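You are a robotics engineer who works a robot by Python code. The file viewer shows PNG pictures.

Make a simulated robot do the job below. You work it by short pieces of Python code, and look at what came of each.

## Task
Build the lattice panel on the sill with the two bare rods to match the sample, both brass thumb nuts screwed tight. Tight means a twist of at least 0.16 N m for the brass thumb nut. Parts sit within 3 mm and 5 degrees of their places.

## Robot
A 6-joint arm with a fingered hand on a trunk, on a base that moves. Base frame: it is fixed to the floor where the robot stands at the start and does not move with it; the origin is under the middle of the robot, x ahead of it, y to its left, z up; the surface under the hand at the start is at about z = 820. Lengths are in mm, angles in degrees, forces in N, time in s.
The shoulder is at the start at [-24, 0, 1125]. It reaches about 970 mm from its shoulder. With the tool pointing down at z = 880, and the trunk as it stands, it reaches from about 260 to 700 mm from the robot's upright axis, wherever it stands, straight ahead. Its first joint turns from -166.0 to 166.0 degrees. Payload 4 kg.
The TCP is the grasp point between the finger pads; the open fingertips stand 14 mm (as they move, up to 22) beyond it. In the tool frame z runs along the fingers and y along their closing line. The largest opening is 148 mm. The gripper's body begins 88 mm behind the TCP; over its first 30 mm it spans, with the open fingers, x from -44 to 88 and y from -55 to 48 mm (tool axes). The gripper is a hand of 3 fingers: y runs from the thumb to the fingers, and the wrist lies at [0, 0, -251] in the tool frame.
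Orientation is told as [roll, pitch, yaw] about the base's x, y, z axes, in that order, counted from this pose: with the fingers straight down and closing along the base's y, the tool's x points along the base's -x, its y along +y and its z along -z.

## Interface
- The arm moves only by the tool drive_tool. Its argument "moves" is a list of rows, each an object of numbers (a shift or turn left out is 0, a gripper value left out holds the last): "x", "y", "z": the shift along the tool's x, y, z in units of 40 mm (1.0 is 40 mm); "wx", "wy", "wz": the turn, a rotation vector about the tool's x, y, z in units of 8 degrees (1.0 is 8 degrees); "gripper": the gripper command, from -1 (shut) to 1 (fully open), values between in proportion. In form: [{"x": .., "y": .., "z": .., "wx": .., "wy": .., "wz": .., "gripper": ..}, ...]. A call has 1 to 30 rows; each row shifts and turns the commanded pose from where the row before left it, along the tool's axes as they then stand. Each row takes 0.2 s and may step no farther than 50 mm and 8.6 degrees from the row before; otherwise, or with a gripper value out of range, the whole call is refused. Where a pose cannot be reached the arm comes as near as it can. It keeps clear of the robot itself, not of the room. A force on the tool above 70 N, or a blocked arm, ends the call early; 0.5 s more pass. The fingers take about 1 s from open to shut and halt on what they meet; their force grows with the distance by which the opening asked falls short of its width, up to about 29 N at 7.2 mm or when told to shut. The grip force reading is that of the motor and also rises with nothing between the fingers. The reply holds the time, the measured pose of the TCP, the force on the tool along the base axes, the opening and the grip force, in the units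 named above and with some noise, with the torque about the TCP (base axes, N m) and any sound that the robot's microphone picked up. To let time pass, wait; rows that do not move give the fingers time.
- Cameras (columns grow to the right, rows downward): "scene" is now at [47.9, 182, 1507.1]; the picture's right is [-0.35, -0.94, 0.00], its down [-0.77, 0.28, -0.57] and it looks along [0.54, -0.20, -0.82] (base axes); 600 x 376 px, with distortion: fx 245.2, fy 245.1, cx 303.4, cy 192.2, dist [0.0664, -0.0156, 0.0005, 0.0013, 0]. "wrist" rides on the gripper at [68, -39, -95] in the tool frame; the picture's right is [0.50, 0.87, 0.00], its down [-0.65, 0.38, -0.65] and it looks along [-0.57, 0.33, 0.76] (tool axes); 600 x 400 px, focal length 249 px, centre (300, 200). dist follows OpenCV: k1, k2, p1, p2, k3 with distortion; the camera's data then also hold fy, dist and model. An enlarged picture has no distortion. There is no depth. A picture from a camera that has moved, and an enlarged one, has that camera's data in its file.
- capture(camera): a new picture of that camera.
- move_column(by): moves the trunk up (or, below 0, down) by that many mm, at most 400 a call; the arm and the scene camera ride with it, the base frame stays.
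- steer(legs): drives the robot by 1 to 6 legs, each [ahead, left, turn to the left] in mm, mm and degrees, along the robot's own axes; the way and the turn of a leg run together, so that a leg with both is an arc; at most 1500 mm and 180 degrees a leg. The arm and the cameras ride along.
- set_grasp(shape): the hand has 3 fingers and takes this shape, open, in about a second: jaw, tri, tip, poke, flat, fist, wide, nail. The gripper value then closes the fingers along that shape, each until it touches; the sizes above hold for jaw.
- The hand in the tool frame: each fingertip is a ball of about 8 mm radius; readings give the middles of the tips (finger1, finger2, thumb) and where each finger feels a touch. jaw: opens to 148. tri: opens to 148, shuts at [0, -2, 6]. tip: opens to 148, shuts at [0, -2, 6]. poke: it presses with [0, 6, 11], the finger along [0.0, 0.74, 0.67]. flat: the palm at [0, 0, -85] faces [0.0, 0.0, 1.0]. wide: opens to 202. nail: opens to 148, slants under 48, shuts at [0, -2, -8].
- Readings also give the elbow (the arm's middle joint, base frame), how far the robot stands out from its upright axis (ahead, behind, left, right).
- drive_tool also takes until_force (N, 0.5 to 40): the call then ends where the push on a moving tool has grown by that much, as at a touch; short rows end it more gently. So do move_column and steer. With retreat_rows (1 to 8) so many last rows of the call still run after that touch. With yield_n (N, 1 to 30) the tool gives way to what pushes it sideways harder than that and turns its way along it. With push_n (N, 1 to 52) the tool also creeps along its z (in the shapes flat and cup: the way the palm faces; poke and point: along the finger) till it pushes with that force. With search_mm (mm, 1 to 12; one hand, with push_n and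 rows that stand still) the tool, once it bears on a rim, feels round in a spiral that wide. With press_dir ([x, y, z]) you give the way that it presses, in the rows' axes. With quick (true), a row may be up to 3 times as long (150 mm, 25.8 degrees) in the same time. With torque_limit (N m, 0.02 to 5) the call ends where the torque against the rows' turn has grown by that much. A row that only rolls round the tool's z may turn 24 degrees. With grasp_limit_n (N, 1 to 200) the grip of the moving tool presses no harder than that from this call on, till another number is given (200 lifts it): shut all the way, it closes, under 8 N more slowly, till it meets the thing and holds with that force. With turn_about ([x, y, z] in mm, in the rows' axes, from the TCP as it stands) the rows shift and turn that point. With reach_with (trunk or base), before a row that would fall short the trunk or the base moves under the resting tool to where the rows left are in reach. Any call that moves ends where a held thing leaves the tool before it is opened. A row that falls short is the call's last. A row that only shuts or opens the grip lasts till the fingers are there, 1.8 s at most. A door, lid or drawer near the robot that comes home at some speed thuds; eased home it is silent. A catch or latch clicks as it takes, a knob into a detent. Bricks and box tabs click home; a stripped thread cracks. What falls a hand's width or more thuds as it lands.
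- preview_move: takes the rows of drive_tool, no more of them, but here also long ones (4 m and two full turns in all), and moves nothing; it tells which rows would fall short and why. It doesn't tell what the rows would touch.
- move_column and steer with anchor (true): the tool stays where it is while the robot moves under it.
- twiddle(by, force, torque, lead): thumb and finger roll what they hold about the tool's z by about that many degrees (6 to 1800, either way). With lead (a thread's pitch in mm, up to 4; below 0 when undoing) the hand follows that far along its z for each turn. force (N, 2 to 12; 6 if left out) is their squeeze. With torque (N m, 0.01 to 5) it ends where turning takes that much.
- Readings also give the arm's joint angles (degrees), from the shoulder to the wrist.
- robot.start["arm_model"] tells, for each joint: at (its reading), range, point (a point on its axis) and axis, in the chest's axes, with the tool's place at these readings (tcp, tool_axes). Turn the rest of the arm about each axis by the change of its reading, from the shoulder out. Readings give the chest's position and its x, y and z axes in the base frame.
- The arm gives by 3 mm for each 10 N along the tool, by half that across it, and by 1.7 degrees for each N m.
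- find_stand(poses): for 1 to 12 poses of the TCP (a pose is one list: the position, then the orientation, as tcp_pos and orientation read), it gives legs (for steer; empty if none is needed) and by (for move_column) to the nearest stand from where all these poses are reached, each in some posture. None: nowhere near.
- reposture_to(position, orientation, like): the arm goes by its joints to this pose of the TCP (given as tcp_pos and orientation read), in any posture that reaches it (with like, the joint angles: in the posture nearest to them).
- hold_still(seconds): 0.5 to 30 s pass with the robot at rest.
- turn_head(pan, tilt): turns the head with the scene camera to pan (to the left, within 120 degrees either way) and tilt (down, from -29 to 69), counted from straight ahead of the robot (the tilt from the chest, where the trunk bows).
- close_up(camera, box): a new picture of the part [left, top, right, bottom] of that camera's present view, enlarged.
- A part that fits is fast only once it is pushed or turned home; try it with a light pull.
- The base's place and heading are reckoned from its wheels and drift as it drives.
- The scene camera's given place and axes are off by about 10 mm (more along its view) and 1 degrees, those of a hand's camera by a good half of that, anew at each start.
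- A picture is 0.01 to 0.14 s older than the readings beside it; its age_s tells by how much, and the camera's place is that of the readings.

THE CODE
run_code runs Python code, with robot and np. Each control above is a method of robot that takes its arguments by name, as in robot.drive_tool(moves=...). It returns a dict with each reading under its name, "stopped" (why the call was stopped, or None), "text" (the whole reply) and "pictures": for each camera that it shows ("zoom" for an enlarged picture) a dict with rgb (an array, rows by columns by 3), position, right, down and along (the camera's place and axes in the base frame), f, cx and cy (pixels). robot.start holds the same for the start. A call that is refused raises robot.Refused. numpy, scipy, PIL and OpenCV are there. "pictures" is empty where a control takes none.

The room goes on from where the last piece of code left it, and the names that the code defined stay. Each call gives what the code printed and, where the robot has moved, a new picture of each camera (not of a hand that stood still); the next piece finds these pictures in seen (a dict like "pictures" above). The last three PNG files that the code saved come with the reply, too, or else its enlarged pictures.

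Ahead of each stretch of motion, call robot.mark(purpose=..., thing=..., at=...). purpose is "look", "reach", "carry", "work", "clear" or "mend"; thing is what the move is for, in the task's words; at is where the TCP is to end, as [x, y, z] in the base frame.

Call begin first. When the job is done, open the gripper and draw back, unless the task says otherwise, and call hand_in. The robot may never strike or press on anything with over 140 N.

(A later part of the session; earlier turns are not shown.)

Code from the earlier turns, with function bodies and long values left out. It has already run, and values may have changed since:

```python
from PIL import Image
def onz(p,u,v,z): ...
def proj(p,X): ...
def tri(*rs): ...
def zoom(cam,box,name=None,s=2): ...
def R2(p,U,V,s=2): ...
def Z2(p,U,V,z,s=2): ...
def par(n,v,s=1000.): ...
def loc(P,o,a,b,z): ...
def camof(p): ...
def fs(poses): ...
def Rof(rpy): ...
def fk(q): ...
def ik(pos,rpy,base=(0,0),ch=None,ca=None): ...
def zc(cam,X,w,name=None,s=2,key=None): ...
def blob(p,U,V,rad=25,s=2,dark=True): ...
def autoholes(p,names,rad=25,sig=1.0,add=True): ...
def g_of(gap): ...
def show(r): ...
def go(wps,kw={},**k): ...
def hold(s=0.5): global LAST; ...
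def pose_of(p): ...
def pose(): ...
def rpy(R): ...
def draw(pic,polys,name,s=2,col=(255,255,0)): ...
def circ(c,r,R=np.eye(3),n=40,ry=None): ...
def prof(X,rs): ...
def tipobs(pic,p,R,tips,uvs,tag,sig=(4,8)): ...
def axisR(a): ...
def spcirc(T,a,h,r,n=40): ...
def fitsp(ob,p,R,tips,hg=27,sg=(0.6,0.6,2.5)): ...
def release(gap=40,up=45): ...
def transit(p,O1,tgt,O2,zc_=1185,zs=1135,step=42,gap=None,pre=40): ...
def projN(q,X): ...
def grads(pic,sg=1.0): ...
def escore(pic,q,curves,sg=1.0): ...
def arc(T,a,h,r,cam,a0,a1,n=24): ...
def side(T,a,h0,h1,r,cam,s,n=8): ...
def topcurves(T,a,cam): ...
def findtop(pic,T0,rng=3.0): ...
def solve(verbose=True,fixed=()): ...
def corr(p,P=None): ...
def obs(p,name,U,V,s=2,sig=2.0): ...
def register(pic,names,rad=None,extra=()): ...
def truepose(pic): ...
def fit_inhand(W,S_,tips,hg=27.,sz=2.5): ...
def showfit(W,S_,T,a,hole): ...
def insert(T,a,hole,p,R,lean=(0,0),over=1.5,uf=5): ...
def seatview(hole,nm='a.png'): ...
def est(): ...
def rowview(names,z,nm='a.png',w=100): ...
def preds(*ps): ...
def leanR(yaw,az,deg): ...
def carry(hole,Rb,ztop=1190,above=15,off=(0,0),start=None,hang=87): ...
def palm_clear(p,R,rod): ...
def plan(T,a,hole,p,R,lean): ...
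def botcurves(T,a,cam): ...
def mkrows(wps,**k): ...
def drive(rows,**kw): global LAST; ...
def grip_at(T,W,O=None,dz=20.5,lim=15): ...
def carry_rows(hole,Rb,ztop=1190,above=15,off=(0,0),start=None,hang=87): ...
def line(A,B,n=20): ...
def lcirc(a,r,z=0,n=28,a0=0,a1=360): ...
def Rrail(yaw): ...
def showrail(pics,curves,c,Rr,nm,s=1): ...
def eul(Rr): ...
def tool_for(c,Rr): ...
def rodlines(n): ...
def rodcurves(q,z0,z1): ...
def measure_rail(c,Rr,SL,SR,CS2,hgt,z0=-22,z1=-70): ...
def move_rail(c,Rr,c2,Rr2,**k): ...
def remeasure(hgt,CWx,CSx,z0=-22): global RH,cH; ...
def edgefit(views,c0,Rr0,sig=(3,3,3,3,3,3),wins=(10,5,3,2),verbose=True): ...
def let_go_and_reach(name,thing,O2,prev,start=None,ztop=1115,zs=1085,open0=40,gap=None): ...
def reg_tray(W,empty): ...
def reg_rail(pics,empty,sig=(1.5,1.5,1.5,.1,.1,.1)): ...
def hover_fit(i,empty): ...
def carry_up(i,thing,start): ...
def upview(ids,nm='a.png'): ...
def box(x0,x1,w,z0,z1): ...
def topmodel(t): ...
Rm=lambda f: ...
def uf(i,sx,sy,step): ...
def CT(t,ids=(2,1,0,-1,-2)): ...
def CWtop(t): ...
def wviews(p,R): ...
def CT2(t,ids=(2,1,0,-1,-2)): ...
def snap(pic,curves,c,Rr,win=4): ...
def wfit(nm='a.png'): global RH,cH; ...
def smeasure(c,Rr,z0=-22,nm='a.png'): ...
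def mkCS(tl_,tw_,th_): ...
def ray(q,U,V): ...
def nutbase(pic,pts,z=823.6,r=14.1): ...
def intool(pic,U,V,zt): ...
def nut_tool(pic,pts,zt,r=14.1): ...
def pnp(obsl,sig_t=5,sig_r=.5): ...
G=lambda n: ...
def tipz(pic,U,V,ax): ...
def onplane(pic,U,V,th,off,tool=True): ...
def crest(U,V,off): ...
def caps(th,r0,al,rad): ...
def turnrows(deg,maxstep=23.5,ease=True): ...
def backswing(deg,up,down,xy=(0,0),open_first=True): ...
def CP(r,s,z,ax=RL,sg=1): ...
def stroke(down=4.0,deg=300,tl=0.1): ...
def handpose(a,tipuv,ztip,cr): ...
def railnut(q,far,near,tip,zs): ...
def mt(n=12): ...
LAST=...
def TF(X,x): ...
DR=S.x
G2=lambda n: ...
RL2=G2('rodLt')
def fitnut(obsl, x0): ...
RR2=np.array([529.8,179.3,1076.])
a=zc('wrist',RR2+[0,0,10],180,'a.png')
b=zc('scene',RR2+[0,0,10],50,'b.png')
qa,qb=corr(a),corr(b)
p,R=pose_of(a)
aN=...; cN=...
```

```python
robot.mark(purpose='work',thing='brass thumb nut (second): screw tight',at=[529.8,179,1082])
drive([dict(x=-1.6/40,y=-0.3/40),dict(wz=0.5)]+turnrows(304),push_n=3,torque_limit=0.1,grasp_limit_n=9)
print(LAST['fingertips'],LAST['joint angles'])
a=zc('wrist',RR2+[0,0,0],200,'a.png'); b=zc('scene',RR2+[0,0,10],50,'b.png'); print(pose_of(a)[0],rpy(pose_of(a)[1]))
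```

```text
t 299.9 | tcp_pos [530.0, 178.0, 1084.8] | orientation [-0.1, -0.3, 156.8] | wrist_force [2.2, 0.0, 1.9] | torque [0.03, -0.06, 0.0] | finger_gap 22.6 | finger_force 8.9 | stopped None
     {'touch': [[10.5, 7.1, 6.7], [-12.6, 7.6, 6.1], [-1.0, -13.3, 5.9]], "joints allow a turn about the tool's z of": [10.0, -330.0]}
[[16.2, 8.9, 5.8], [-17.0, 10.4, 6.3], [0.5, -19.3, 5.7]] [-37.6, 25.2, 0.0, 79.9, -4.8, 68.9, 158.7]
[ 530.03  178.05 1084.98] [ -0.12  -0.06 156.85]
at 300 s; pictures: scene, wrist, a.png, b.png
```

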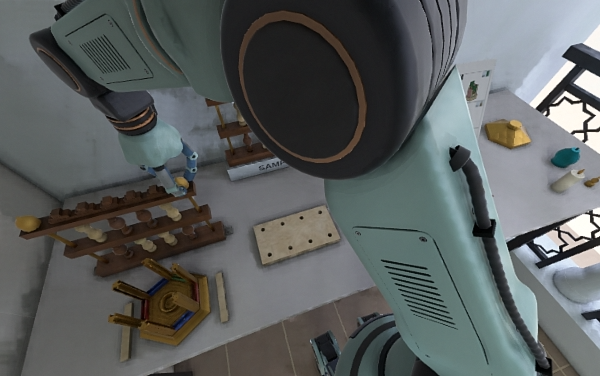

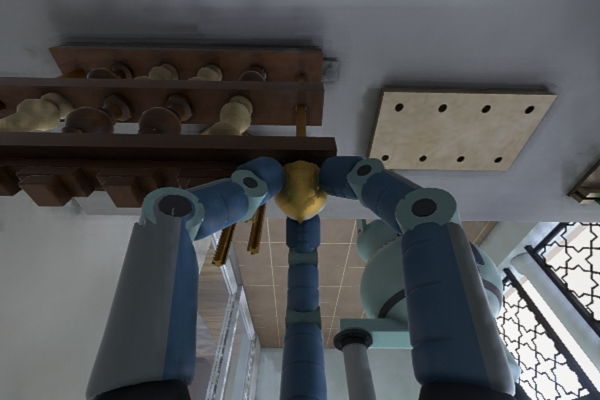

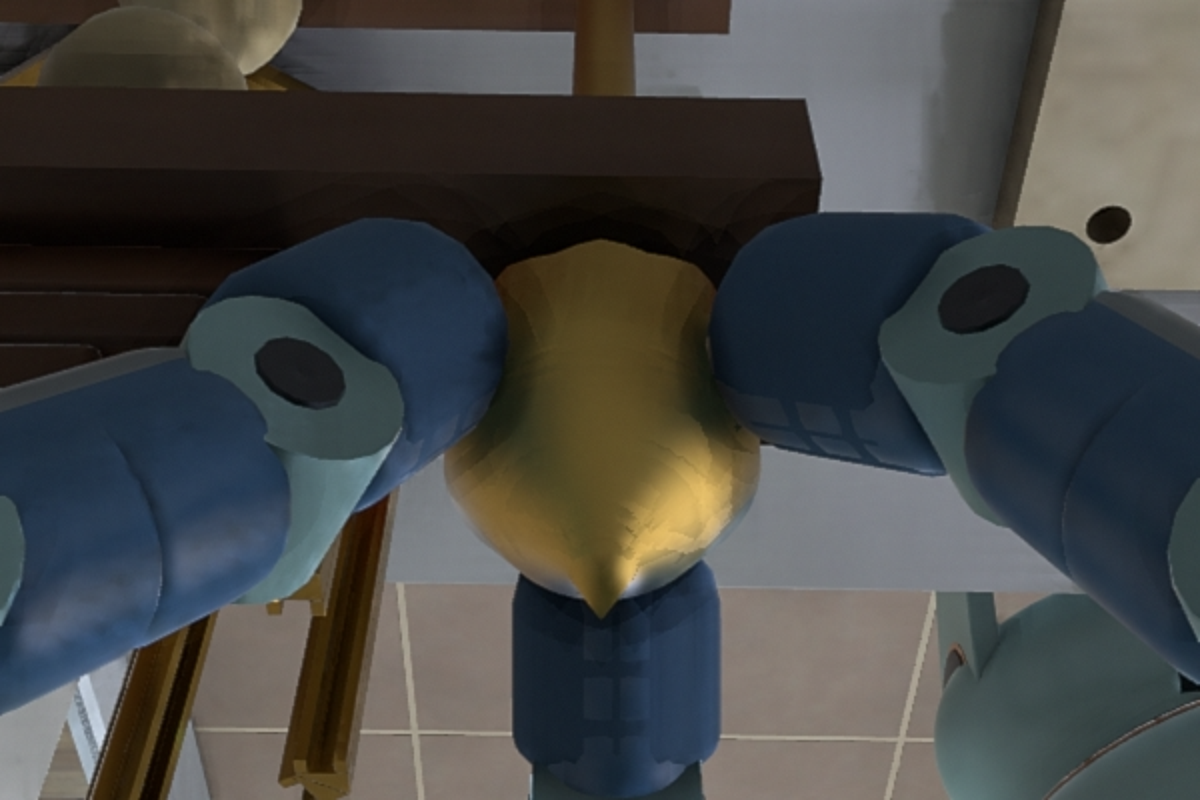

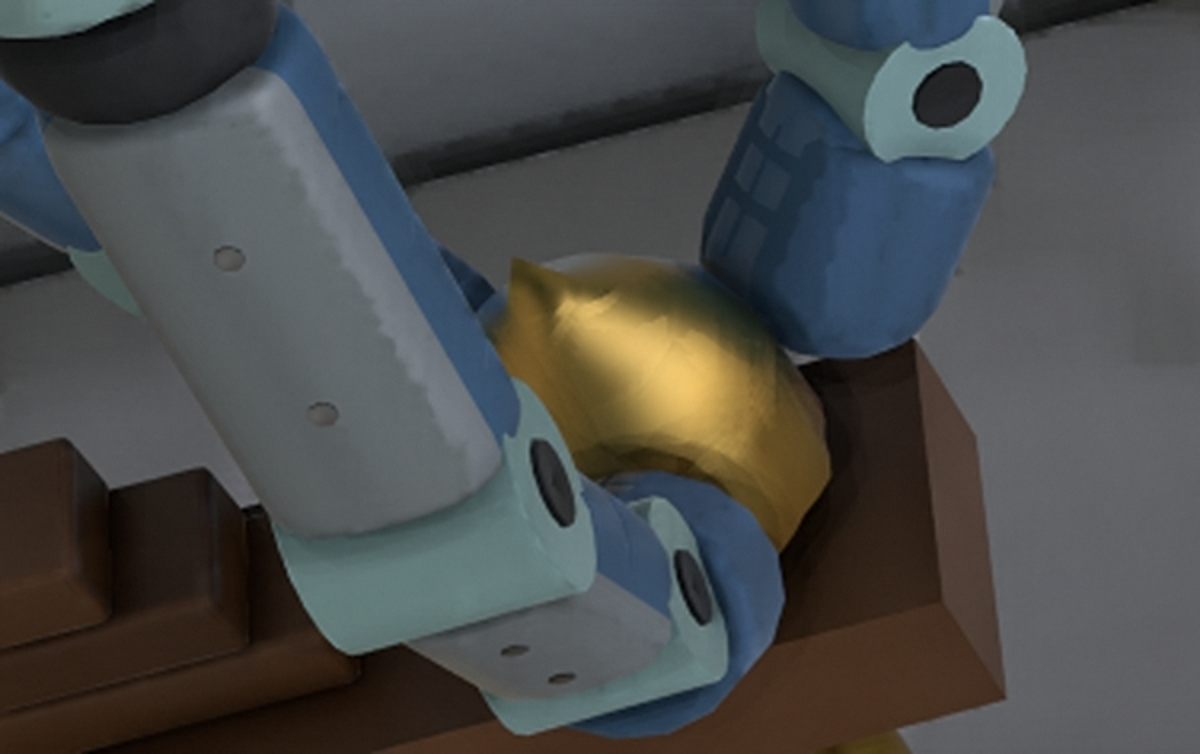

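```python
def stroke2(deg=308,step=23.5):
    half=(deg-8)/2; n=int(np.ceil(half/step+.5)); w=np.r_[.5,np.ones(n-1)]; w=w/w.sum()*half
    return [dict(wz=float(x/8)) for x in w]+[dict(z=1.25*deg/360/40,wz=1.0)]+[dict(wz=float(x/8)) for x in w[::-1]]
drive(backswing(308,7,4.6)+[{'gripper':-1}],grasp_limit_n=9)
for i in range(3):
    tz=np.mean([t[2] for t in LAST['touch'] if t]); z_=LAST['tcp_pos'][2]
    if LAST['stopped'] or tz>7.6 or not (1083.5-i*1.07<z_<1088.5-i*1.07): print('check',tz,z_); break
    drive(stroke2(),torque_limit=0.1)
    if LAST['stopped']: break
    drive(backswing(308,5.5,5.5)+[{'gripper':-1}],grasp_limit_n=9)
a=zc('wrist',RR2+[0,0,0],200,'a.png'); b=zc('scene',RR2+[0,0,10],50,'b.png'); print(pose_of(a)[0],rpy(pose_of(a)[1]))
```

```text
t 305.0 | tcp_pos [529.7, 176.9, 1086.9] | orientation [0.3, 0.2, 105.0] | wrist_force [0.8, 0.5, 0.3] | torque [0.0, 0.0, 0.03] | finger_gap 21.6 | finger_force 6.3 | stopped None
     {'touch': [[9.2, 7.7, 6.3], [-13.1, 6.7, 6.2], [-0.5, -14.2, 6.2]], "joints allow a turn about the tool's z of": [320.0, -20.0]}
t 308.4 | tcp_pos [531.2, 178.7, 1085.8] | orientation [-0.2, -0.4, 156.5] | wrist_force [2.5, 0.6, 0.6] | torque [0.03, -0.01, 0.05] | finger_gap 21.2 | finger_force 8.6 | stopped None
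     {'touch': [[11.0, 6.2, 6.5], [-13.3, 7.1, 6.2], [1.8, -12.8, 6.3]], "joints allow a turn about the tool's z of": [10.0, -330.0]}
t 313.5 | tcp_pos [528.5, 175.6, 1085.3] | orientation [0.3, -0.1, 105.1] | wrist_force [0.3, 1.0, -0.1] | torque [0.04, 0.0, -0.02] | finger_gap 23.4 | finger_force 6.1 | stopped None
     {'touch': [[9.9, 6.8, 6.2], [-13.3, 7.0, 6.5], [-0.9, -13.8, 6.7]], "joints allow a turn about the tool's z of": [320.0, -20.0]}
t 317.0 | tcp_pos [530.0, 177.9, 1083.0] | orientation [0.0, -0.2, 156.5] | wrist_force [2.9, 0.5, 0.4] | torque [0.03, -0.03, 0.0] | finger_gap 21.3 | finger_force 8.8 | stopped None
     {'touch': [[10.7, 5.7, 5.7], [-11.7, 8.7, 5.7], [0.3, -14.0, 6.4]], "joints allow a turn about the tool's z of": [10.0, -330.0]}
t 322.1 | tcp_pos [529.9, 178.9, 1083.7] | orientation [0.4, -0.1, 104.9] | wrist_force [0.1, 0.3, 0.5] | torque [-0.03, 0.01, -0.07] | finger_gap 23.1 | finger_force 6.2 | stopped None
     {'touch': [[11.5, 5.8, 5.3], [-12.2, 7.0, 6.3], [-1.7, -14.1, 6.3]], "joints allow a turn about the tool's z of": [320.0, -20.0]}
t 326.2 | tcp_pos [529.9, 177.2, 1083.3] | orientation [0.3, -0.4, 156.7] | wrist_force [2.3, 1.1, 0.9] | torque [0.05, 0.01, 0.02] | finger_gap 21.7 | finger_force 9.0 | stopped None
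     {'touch': [[10.8, 6.0, 5.8], [-12.5, 7.3, 6.4], [-0.6, -13.1, 5.9]], "joints allow a turn about the tool's z of": [10.0, -330.0]}
t 331.5 | tcp_pos [529.9, 178.2, 1083.1] | orientation [0.4, 0.0, 104.6] | wrist_force [0.0, 1.2, -0.1] | torque [0.05, -0.01, -0.03] | finger_gap 24.1 | finger_force 6.2 | stopped None
     {'touch': [[11.7, 6.9, 5.0], [-12.6, 7.6, 5.1], [-0.5, -13.2, 5.8]], "joints allow a turn about the tool's z of": [320.0, -20.0]}
[ 529.26  177.65 1083.35] [  0.36  -0.   104.63]
at 332 s; pictures: scene, wrist, a.png, b.png
```

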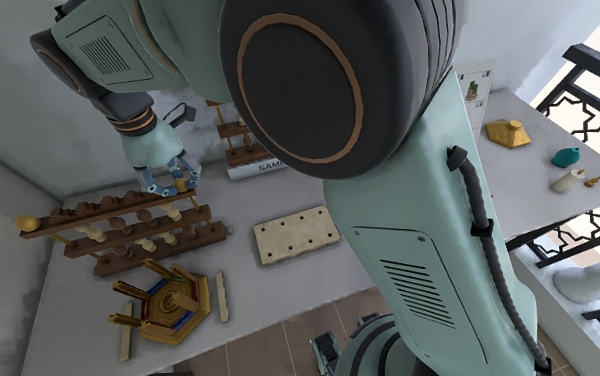

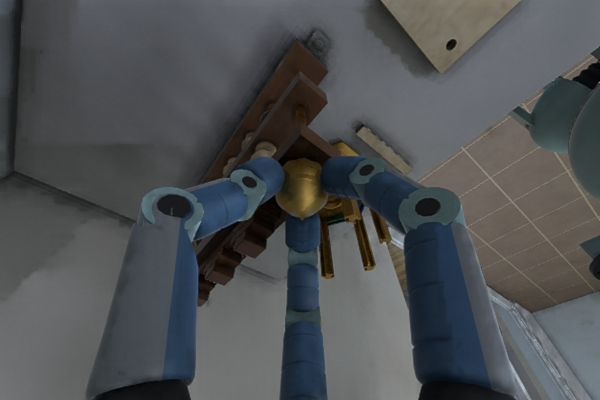

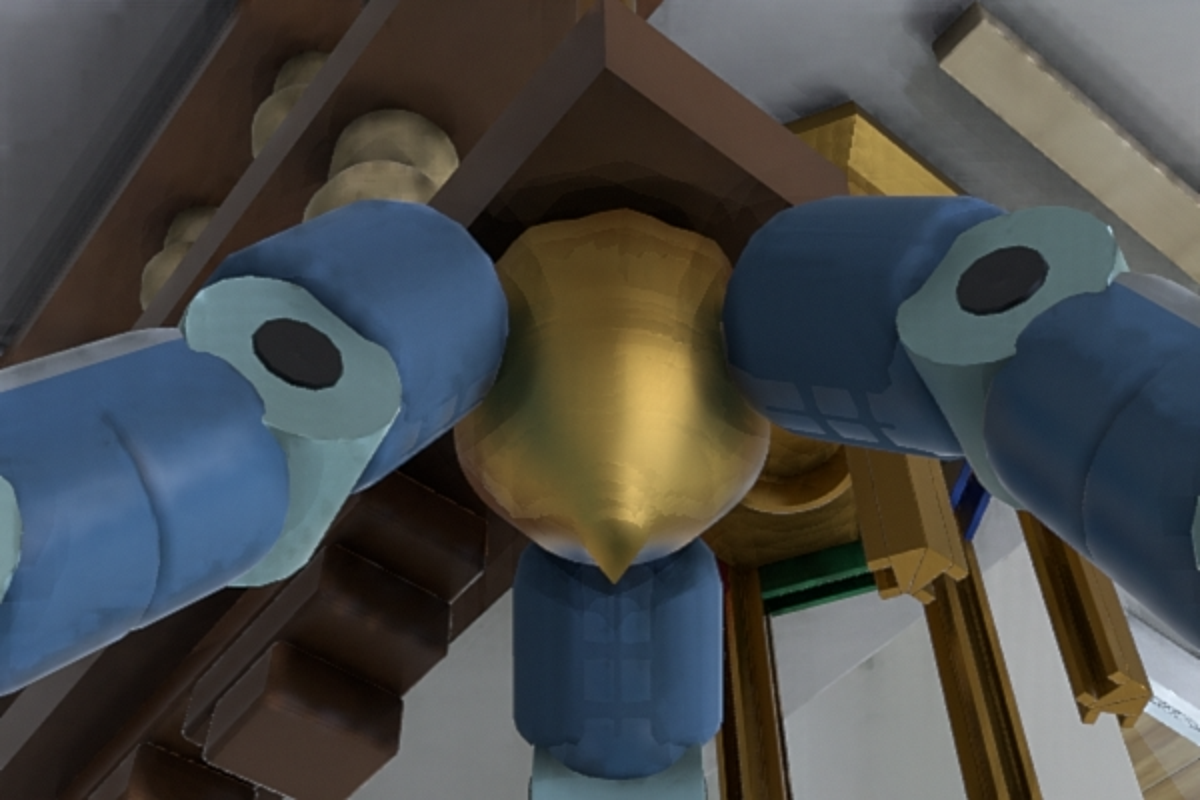

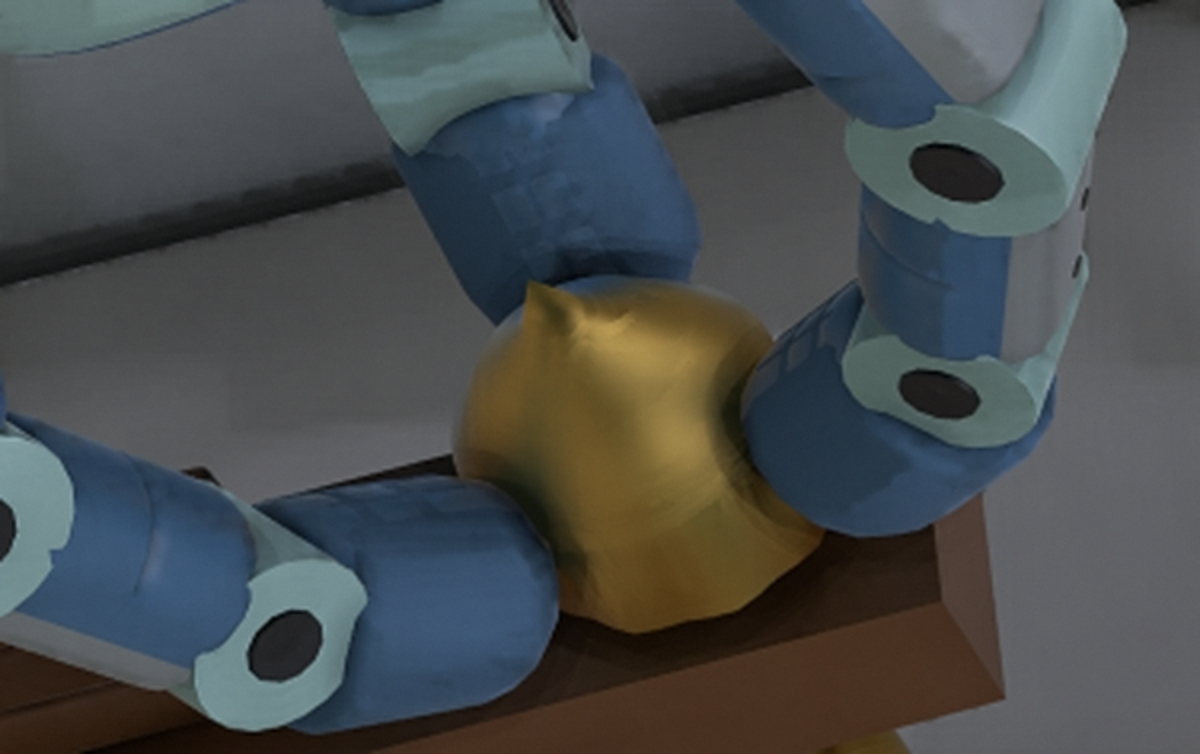

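```python
print(tipz(b,528,281,RR2))
drive([dict(wz=1.0,z=0.2/40)]+[dict(wz=2.0)]*5+[dict(wz=1.0,z=0.3/40)]+[dict(wz=9/8)]*23,torque_limit=0.1)
print(LAST['fingertips'],LAST['joint angles'])
a=zc('wrist',RR2+[0,0,0],200,'a.png'); b=zc('scene',RR2+[0,0,10],50,'b.png'); print(pose_of(a)[0],rpy(pose_of(a)[1]))
```

```text
[ 529.81  179.28 1099.85]
t 336.2 | tcp_pos [529.6, 178.9, 1083.6] | orientation [-0.1, -0.2, -105.0] | wrist_force [0.0, 2.2, 0.1] | torque [-0.01, 0.0, 0.1] | finger_gap 22.2 | finger_force 8.9 | stopped stopped in row 21: the torque grew by the amount asked; the commanded pose is now the measured one
     {'touch': [[13.1, 6.1, 4.8], [-11.6, 6.6, 5.6], [-0.4, -12.3, 6.6]], "joints allow a turn about the tool's z of": [110.0, -230.0], 'stopped in row 21': 'the torque grew by the amount asked; the commanded pose is now the measured one'}
[[16.8, 9.3, 4.8], [-16.0, 10.2, 5.8], [-0.1, -18.9, 6.1]] [-37.8, 25.3, 0.0, 80.1, -4.9, 68.8, 60.8]
[ 527.33  178.89 1083.9 ] [  -0.25   -0.15 -105.02]
at 336 s; pictures: scene, wrist, a.png, b.png
```

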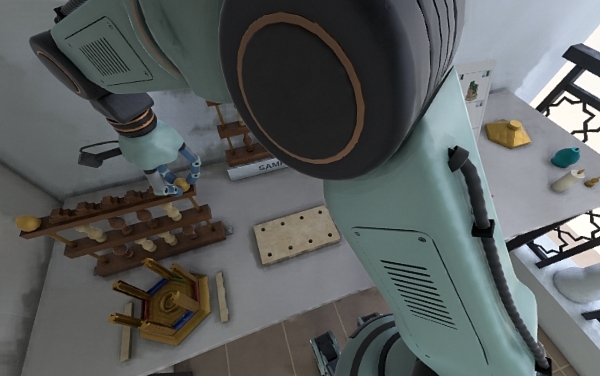

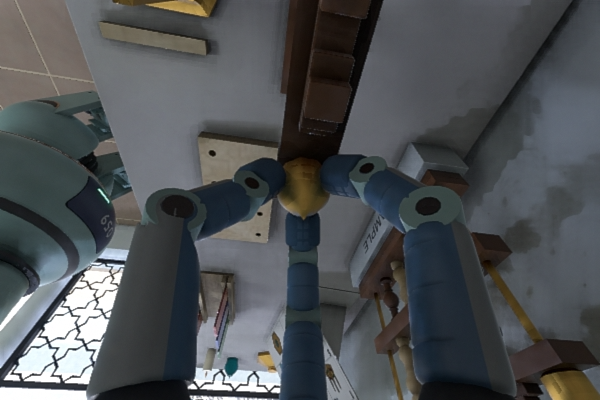

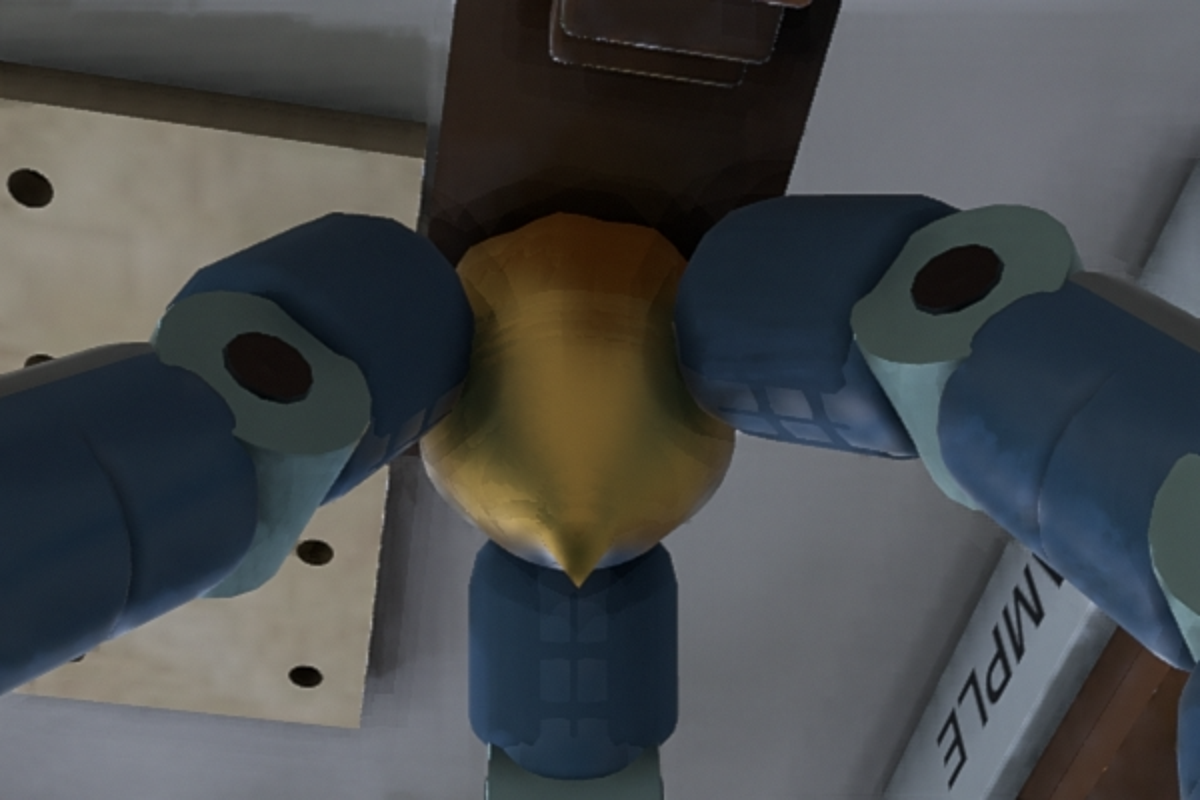

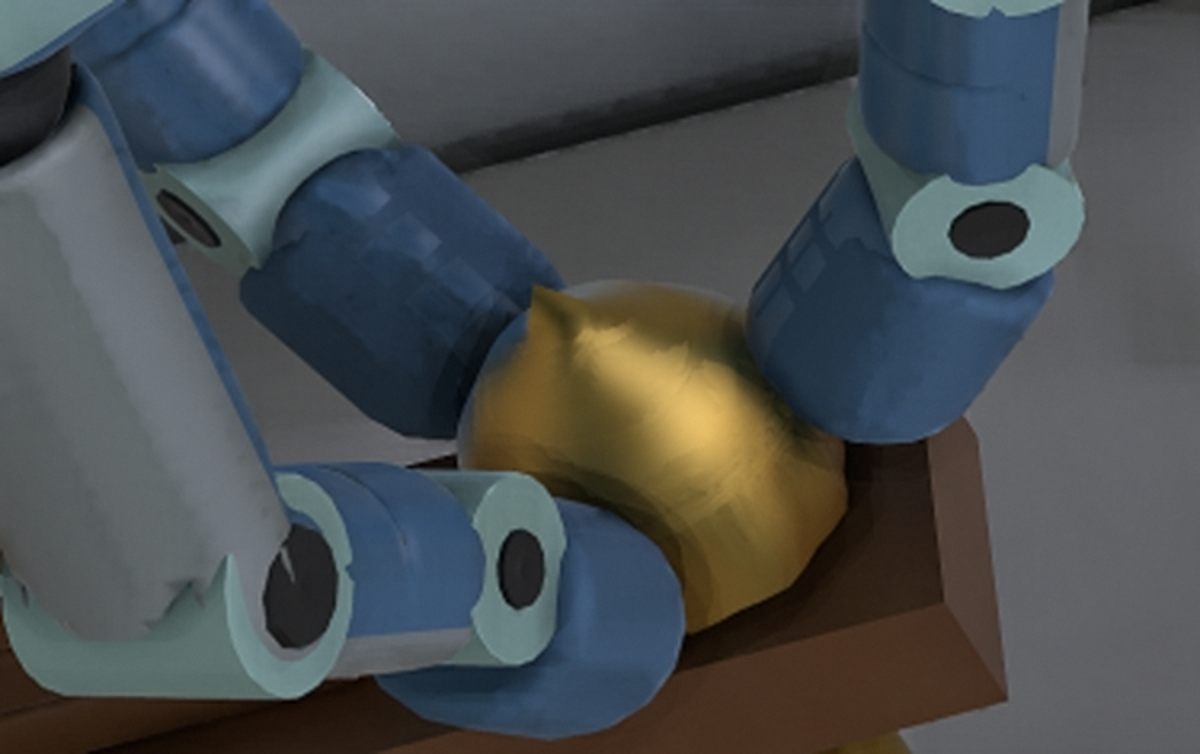

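```python
print(tipz(b,532,285,RR2))
drive([{'gripper':-1},dict(wz=0),dict(wz=0)]+[dict(wz=1.5/8) for _ in range(24)],torque_limit=0.17,grasp_limit_n=25)
print(LAST['fingertips'])
r=hold(0.5)
a=zc('wrist',RR2+[0,0,0],200,'a.png'); b=zc('scene',RR2+[0,0,10],50,'b.png'); print(pose_of(a)[0],rpy(pose_of(a)[1]))
```

```text
[ 529.81  179.28 1099.17]
t 340.1 | tcp_pos [529.7, 179.6, 1082.9] | orientation [-0.1, -0.4, -113.5] | wrist_force [-1.3, 0.3, -0.2] | torque [0.01, -0.01, 0.23] | finger_gap 21.6 | finger_force 25.0 | stopped stopped in row 10: the torque grew by the amount asked; the commanded pose is now the measured one
     {'touch': [[12.6, 6.2, 4.9], [-11.5, 7.6, 5.5], [0.4, -12.7, 5.7]], "joints allow a turn about the tool's z of": [100.0, -240.0], 'stopped in row 10': 'the torque grew by the amount asked; the commanded pose is now the measured one'}
[[16.8, 9.3, 4.8], [-15.4, 10.1, 5.5], [-0.3, -17.4, 6.0]]
t 340.6 | tcp_pos [529.7, 179.6, 1082.9] | orientation [-0.1, -0.4, -113.5] | wrist_force [-0.3, 1.0, 0.8] | torque [-0.03, 0.0, 0.27] | finger_gap 21.6 | finger_force 24.8 | stopped None
     {'mean force': [-0.5, 0.71, -0.32], 'touch': [[12.9, 6.7, 4.8], [-11.2, 8.2, 6.7], [0.0, -13.6, 5.8]]}
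[ 529.73  178.97 1083.5 ] [  -0.22   -0.29 -113.53]
at 341 s; pictures: scene, wrist, a.png, b.png
```

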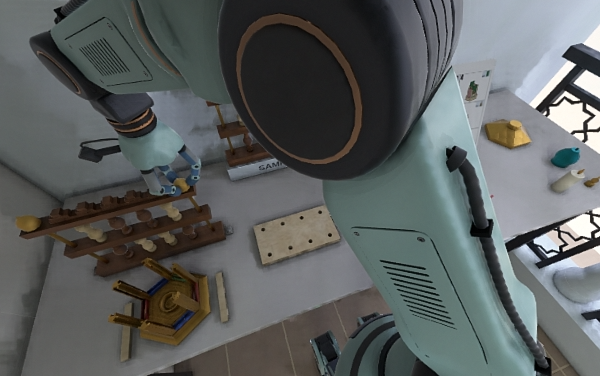

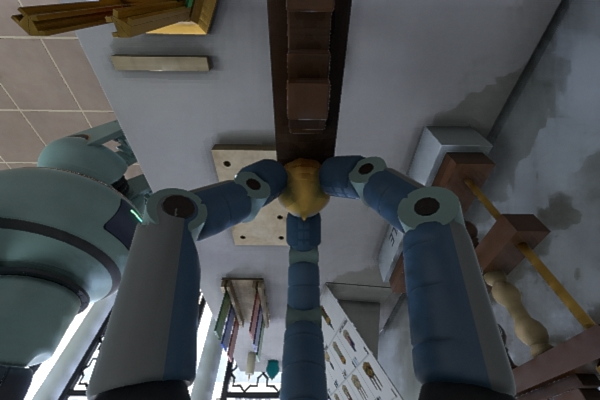

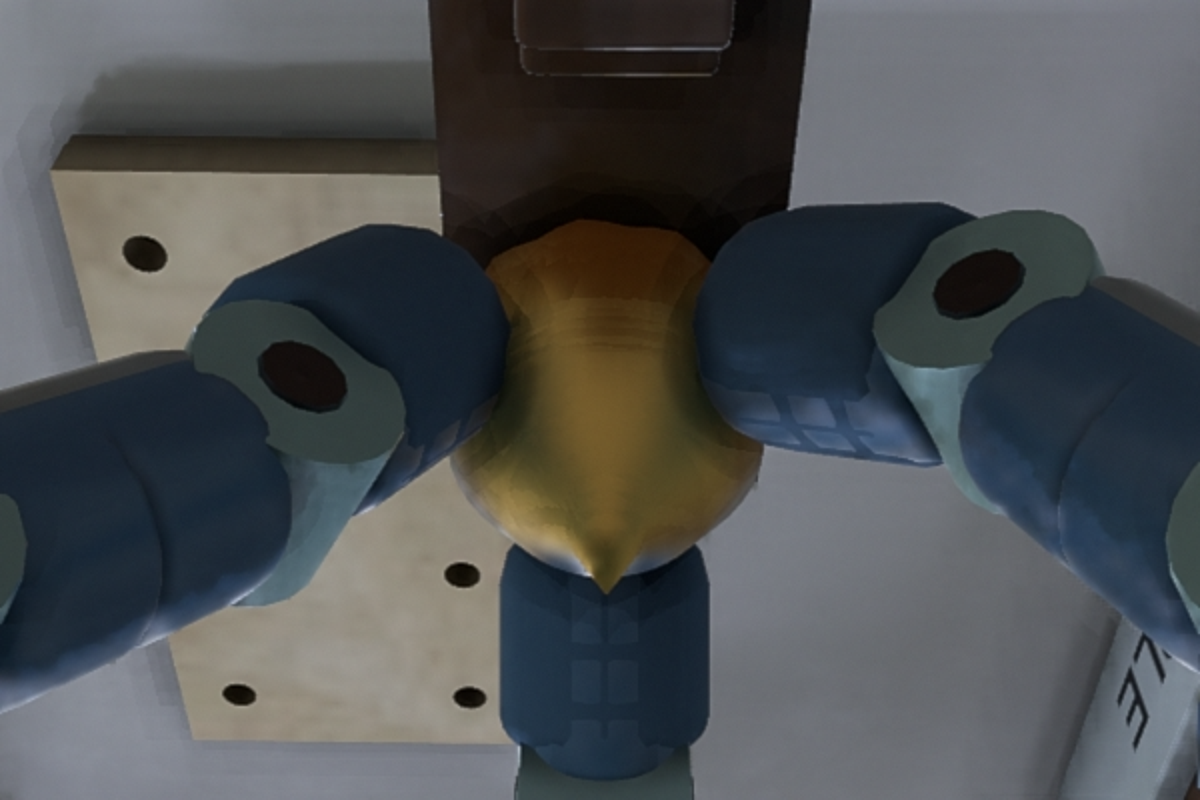

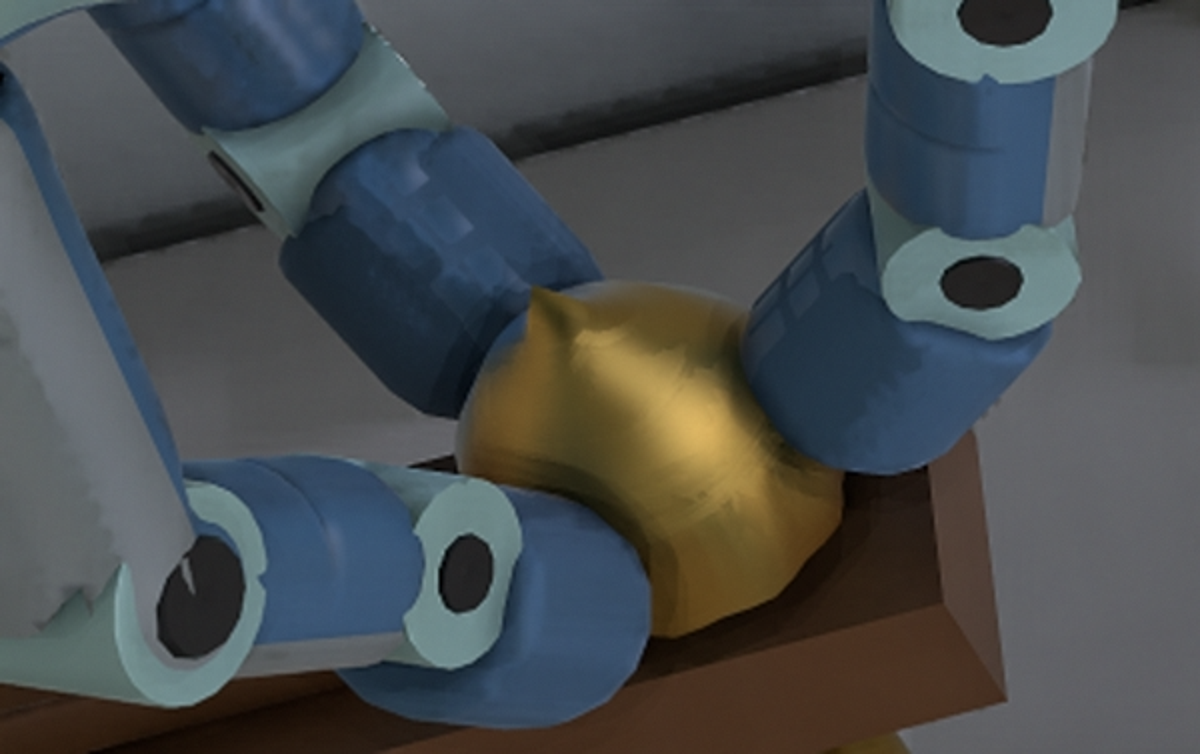

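```python
robot.mark(purpose='clear',thing='finished lattice panel',at=[480,-60,1200])
drive([{'gripper':g_of(44)}])
go([([529.7,179.4,1140],[0,0,-113.5]),([515,120,1185],[0,0,-115]),([480,-60,1200],[0,0,-125])],step=38,grip=1.0,gfrac=(0.3,0.9))
a=zc('scene',[518,313,960],250,'a.png'); b=zoom('wrist',[0,0,600,400],'b.png',2); c=zoom('scene',[0,0,600,376],'c.png',2)
```

```text
t 342.4 | tcp_pos [529.8, 178.9, 1082.2] | orientation [-0.3, -0.4, -113.9] | wrist_force [-0.3, 0.2, -0.4] | torque [0.04, -0.02, -0.03] | finger_gap 44.9 | finger_force 0.0 | stopped None
     {'mean force': [0.08, 0.29, 0.09], "joints allow a turn about the tool's z of": [100.0, -240.0]}
t 345.1 | tcp_pos [479.0, -61.0, 1199.7] | orientation [0.2, 0.0, -124.8] | wrist_force [0.5, 0.2, 0.5] | torque [-0.01, -0.02, 0.0] | finger_gap 148.0 | finger_force 0.0 | stopped None
     {"joints allow a turn about the tool's z of": [110.0, -230.0]}
at 345 s; pictures: scene, wrist, a.png, b.png, c.png
```

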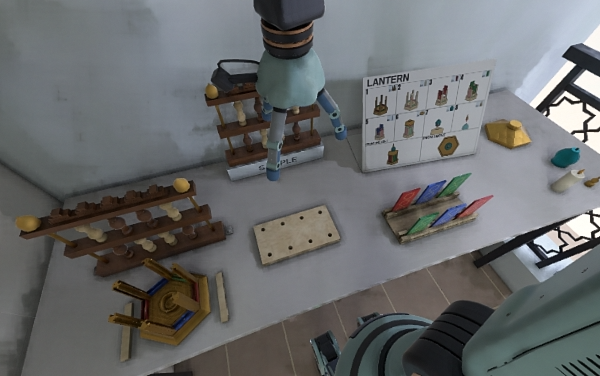

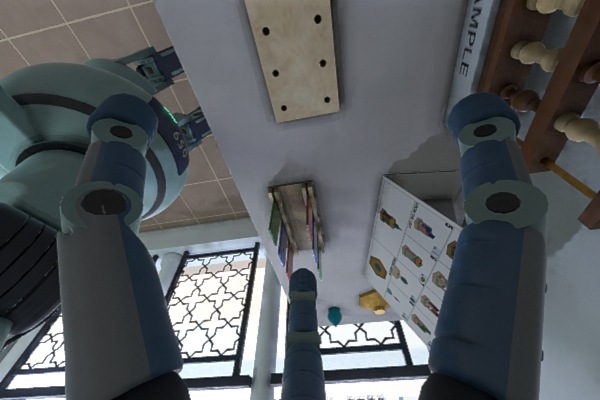

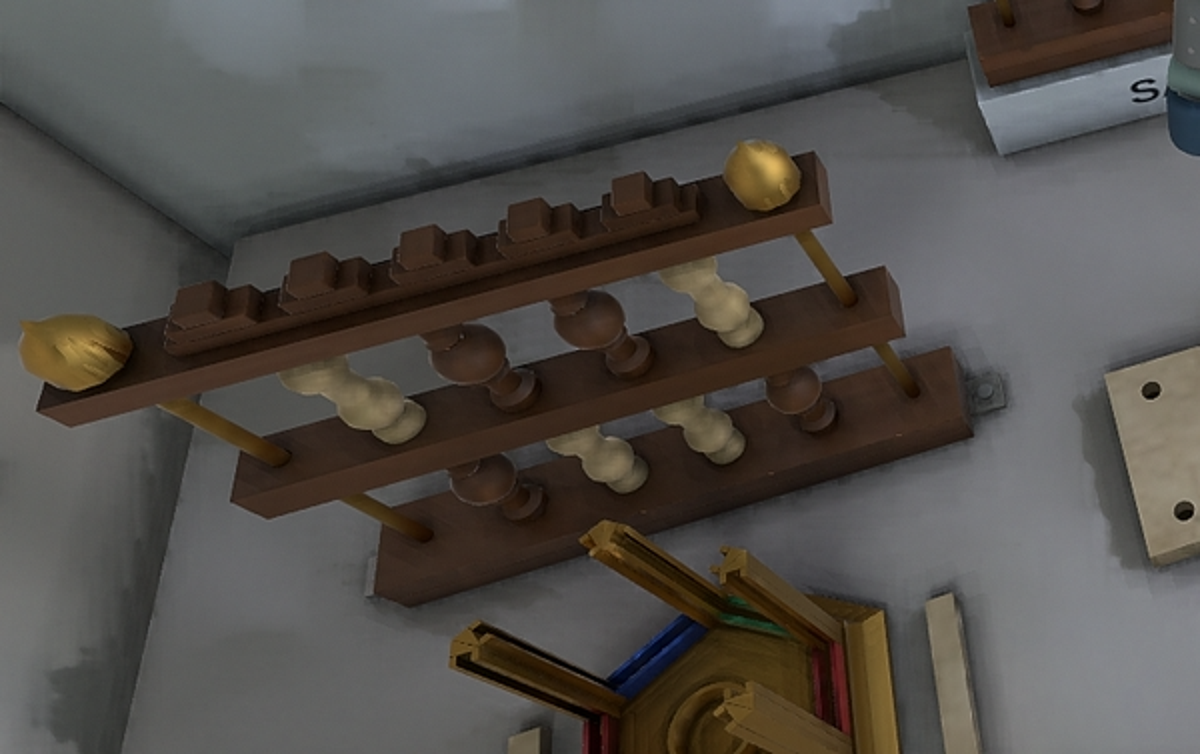

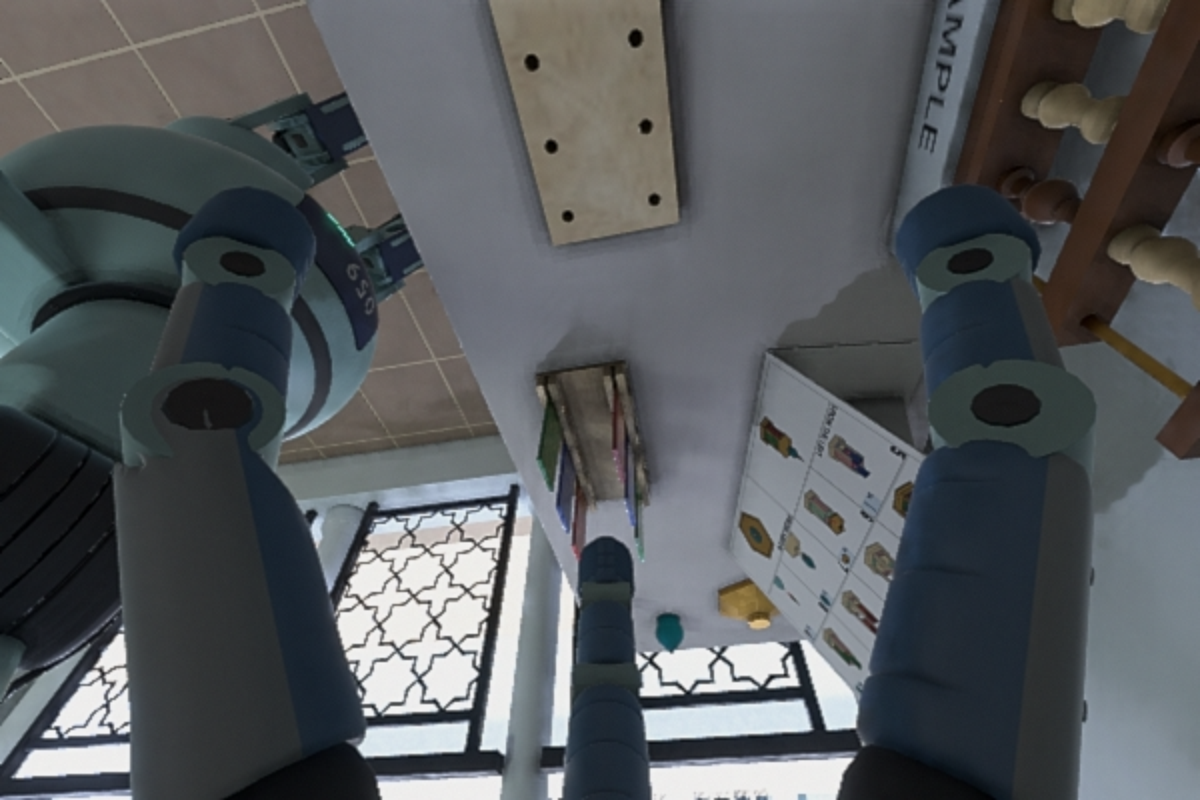

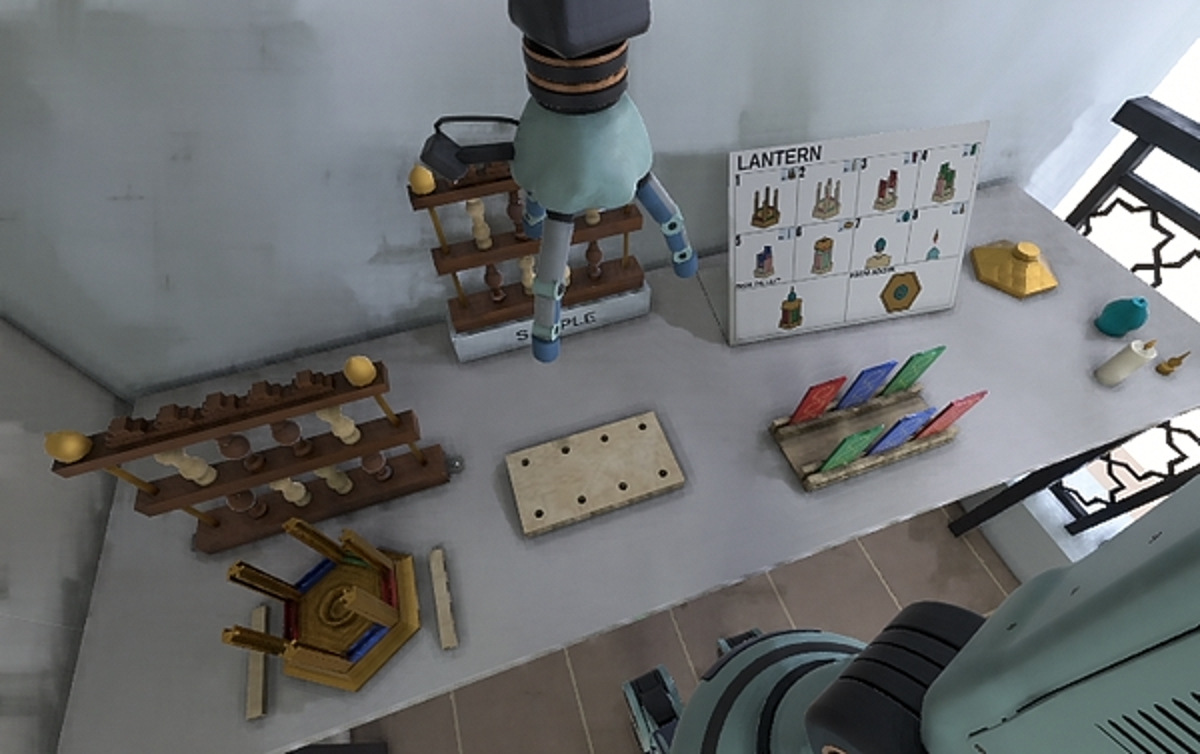

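```python
a=zc('scene',RR2+[0,0,5],40,'a.png'); b=zc('scene',RL2+[0,0,5],60,'b.png')
im=Image.fromarray(robot.start['pictures']['scene']['rgb']); im.resize((1200,752),Image.BICUBIC).save('c.png')
```

```text
at 345 s; pictures: a.png, b.png, c.png
```

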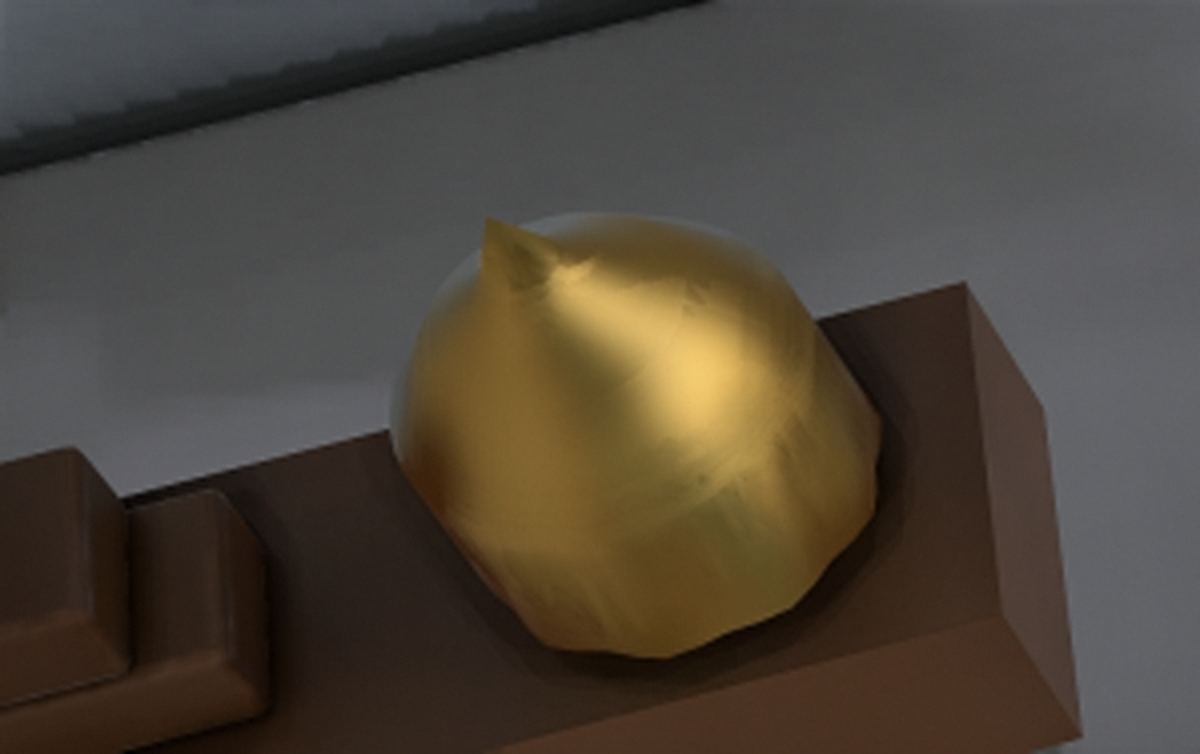

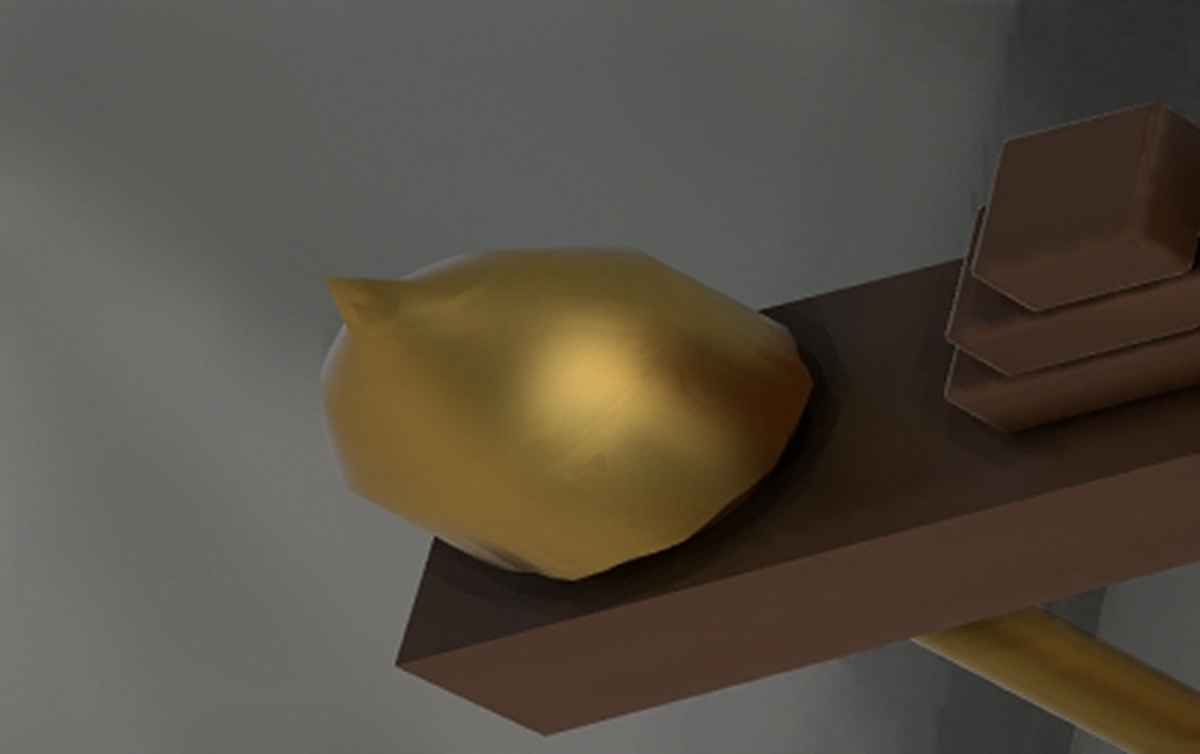

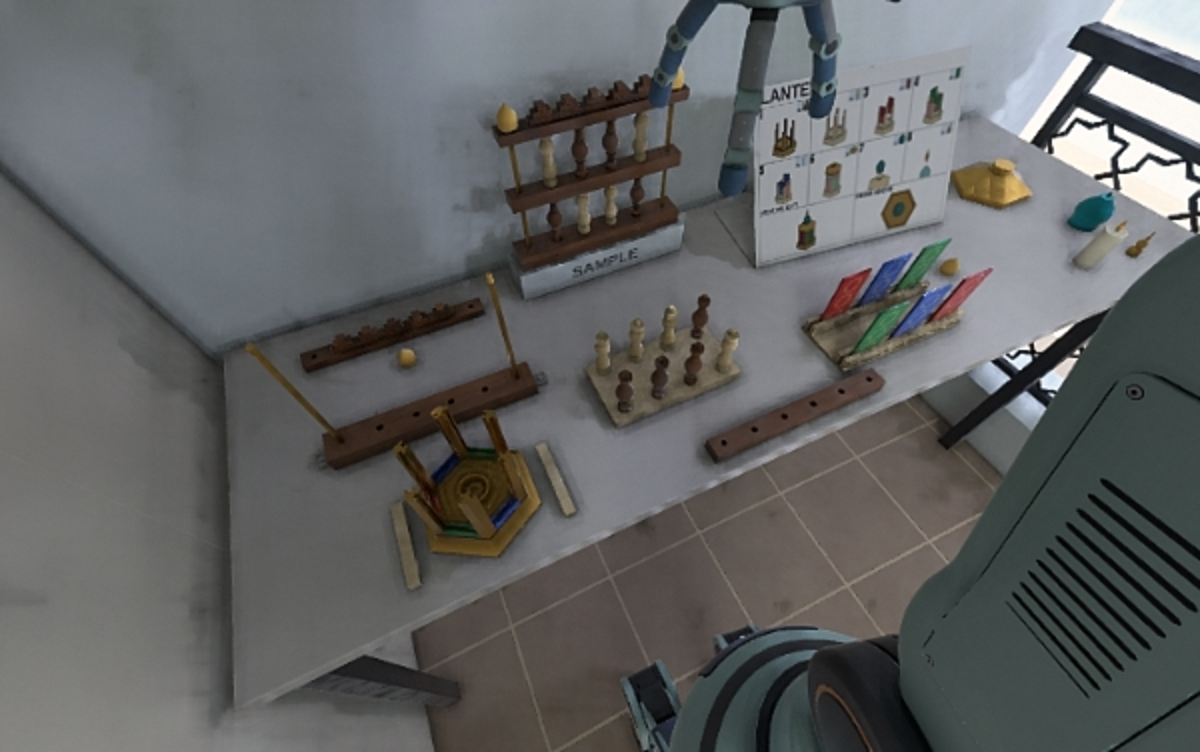

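```python
print('right'); railnut(corr(a),(966,282),(1002,614),(488,217),(1063.5,))
print('right tip',tipz(a,488,217,RR2),'left tip',tipz(b,327,278,RL2))
s0=dict(robot.start['pictures']['scene']); s0['cam']='s'; q0=corr(s0)
s9=robot.capture(camera='scene')['pictures']['scene']; s9['cam']='s'; q9=corr(s9)
for n_,u0,u9,z in (('card',(757,266),(731,345),824),('roof',(995,208),(1022,298),824),('rack',(843,369),(808,490),824),('lantern',(496,557),(356,692),824),('strip R',(570,514),(450,647),830),('strip L',(414,588),(254,717),830),('candle',(1082,262),(1105,379),828),('dome',(1085,218),(1114,322),835),('tray',(617,425),(527,535),826)):
    print(n_,np.linalg.norm(TF(Z2(q0,*u0,z),DR)-Z2(q9,*u9,z)).round(1))
```

```text
right
1063.5 rail width 31.9 tip along rail -20.3 tip over rail 35.83 scaled to 32.2: 36.2
right tip [ 529.93  179.04 1099.16] left tip [ 503.42  448.1  1099.64]
card 8.5
roof 10.9
rack 11.9
lantern 5.7
strip R 6.0
strip L 6.7
candle 15.6
dome 18.1
tray 9.2
at 345 s; pictures: none, as the robot has not moved
```

Request:
hand_in()

```text
Handed in.
```

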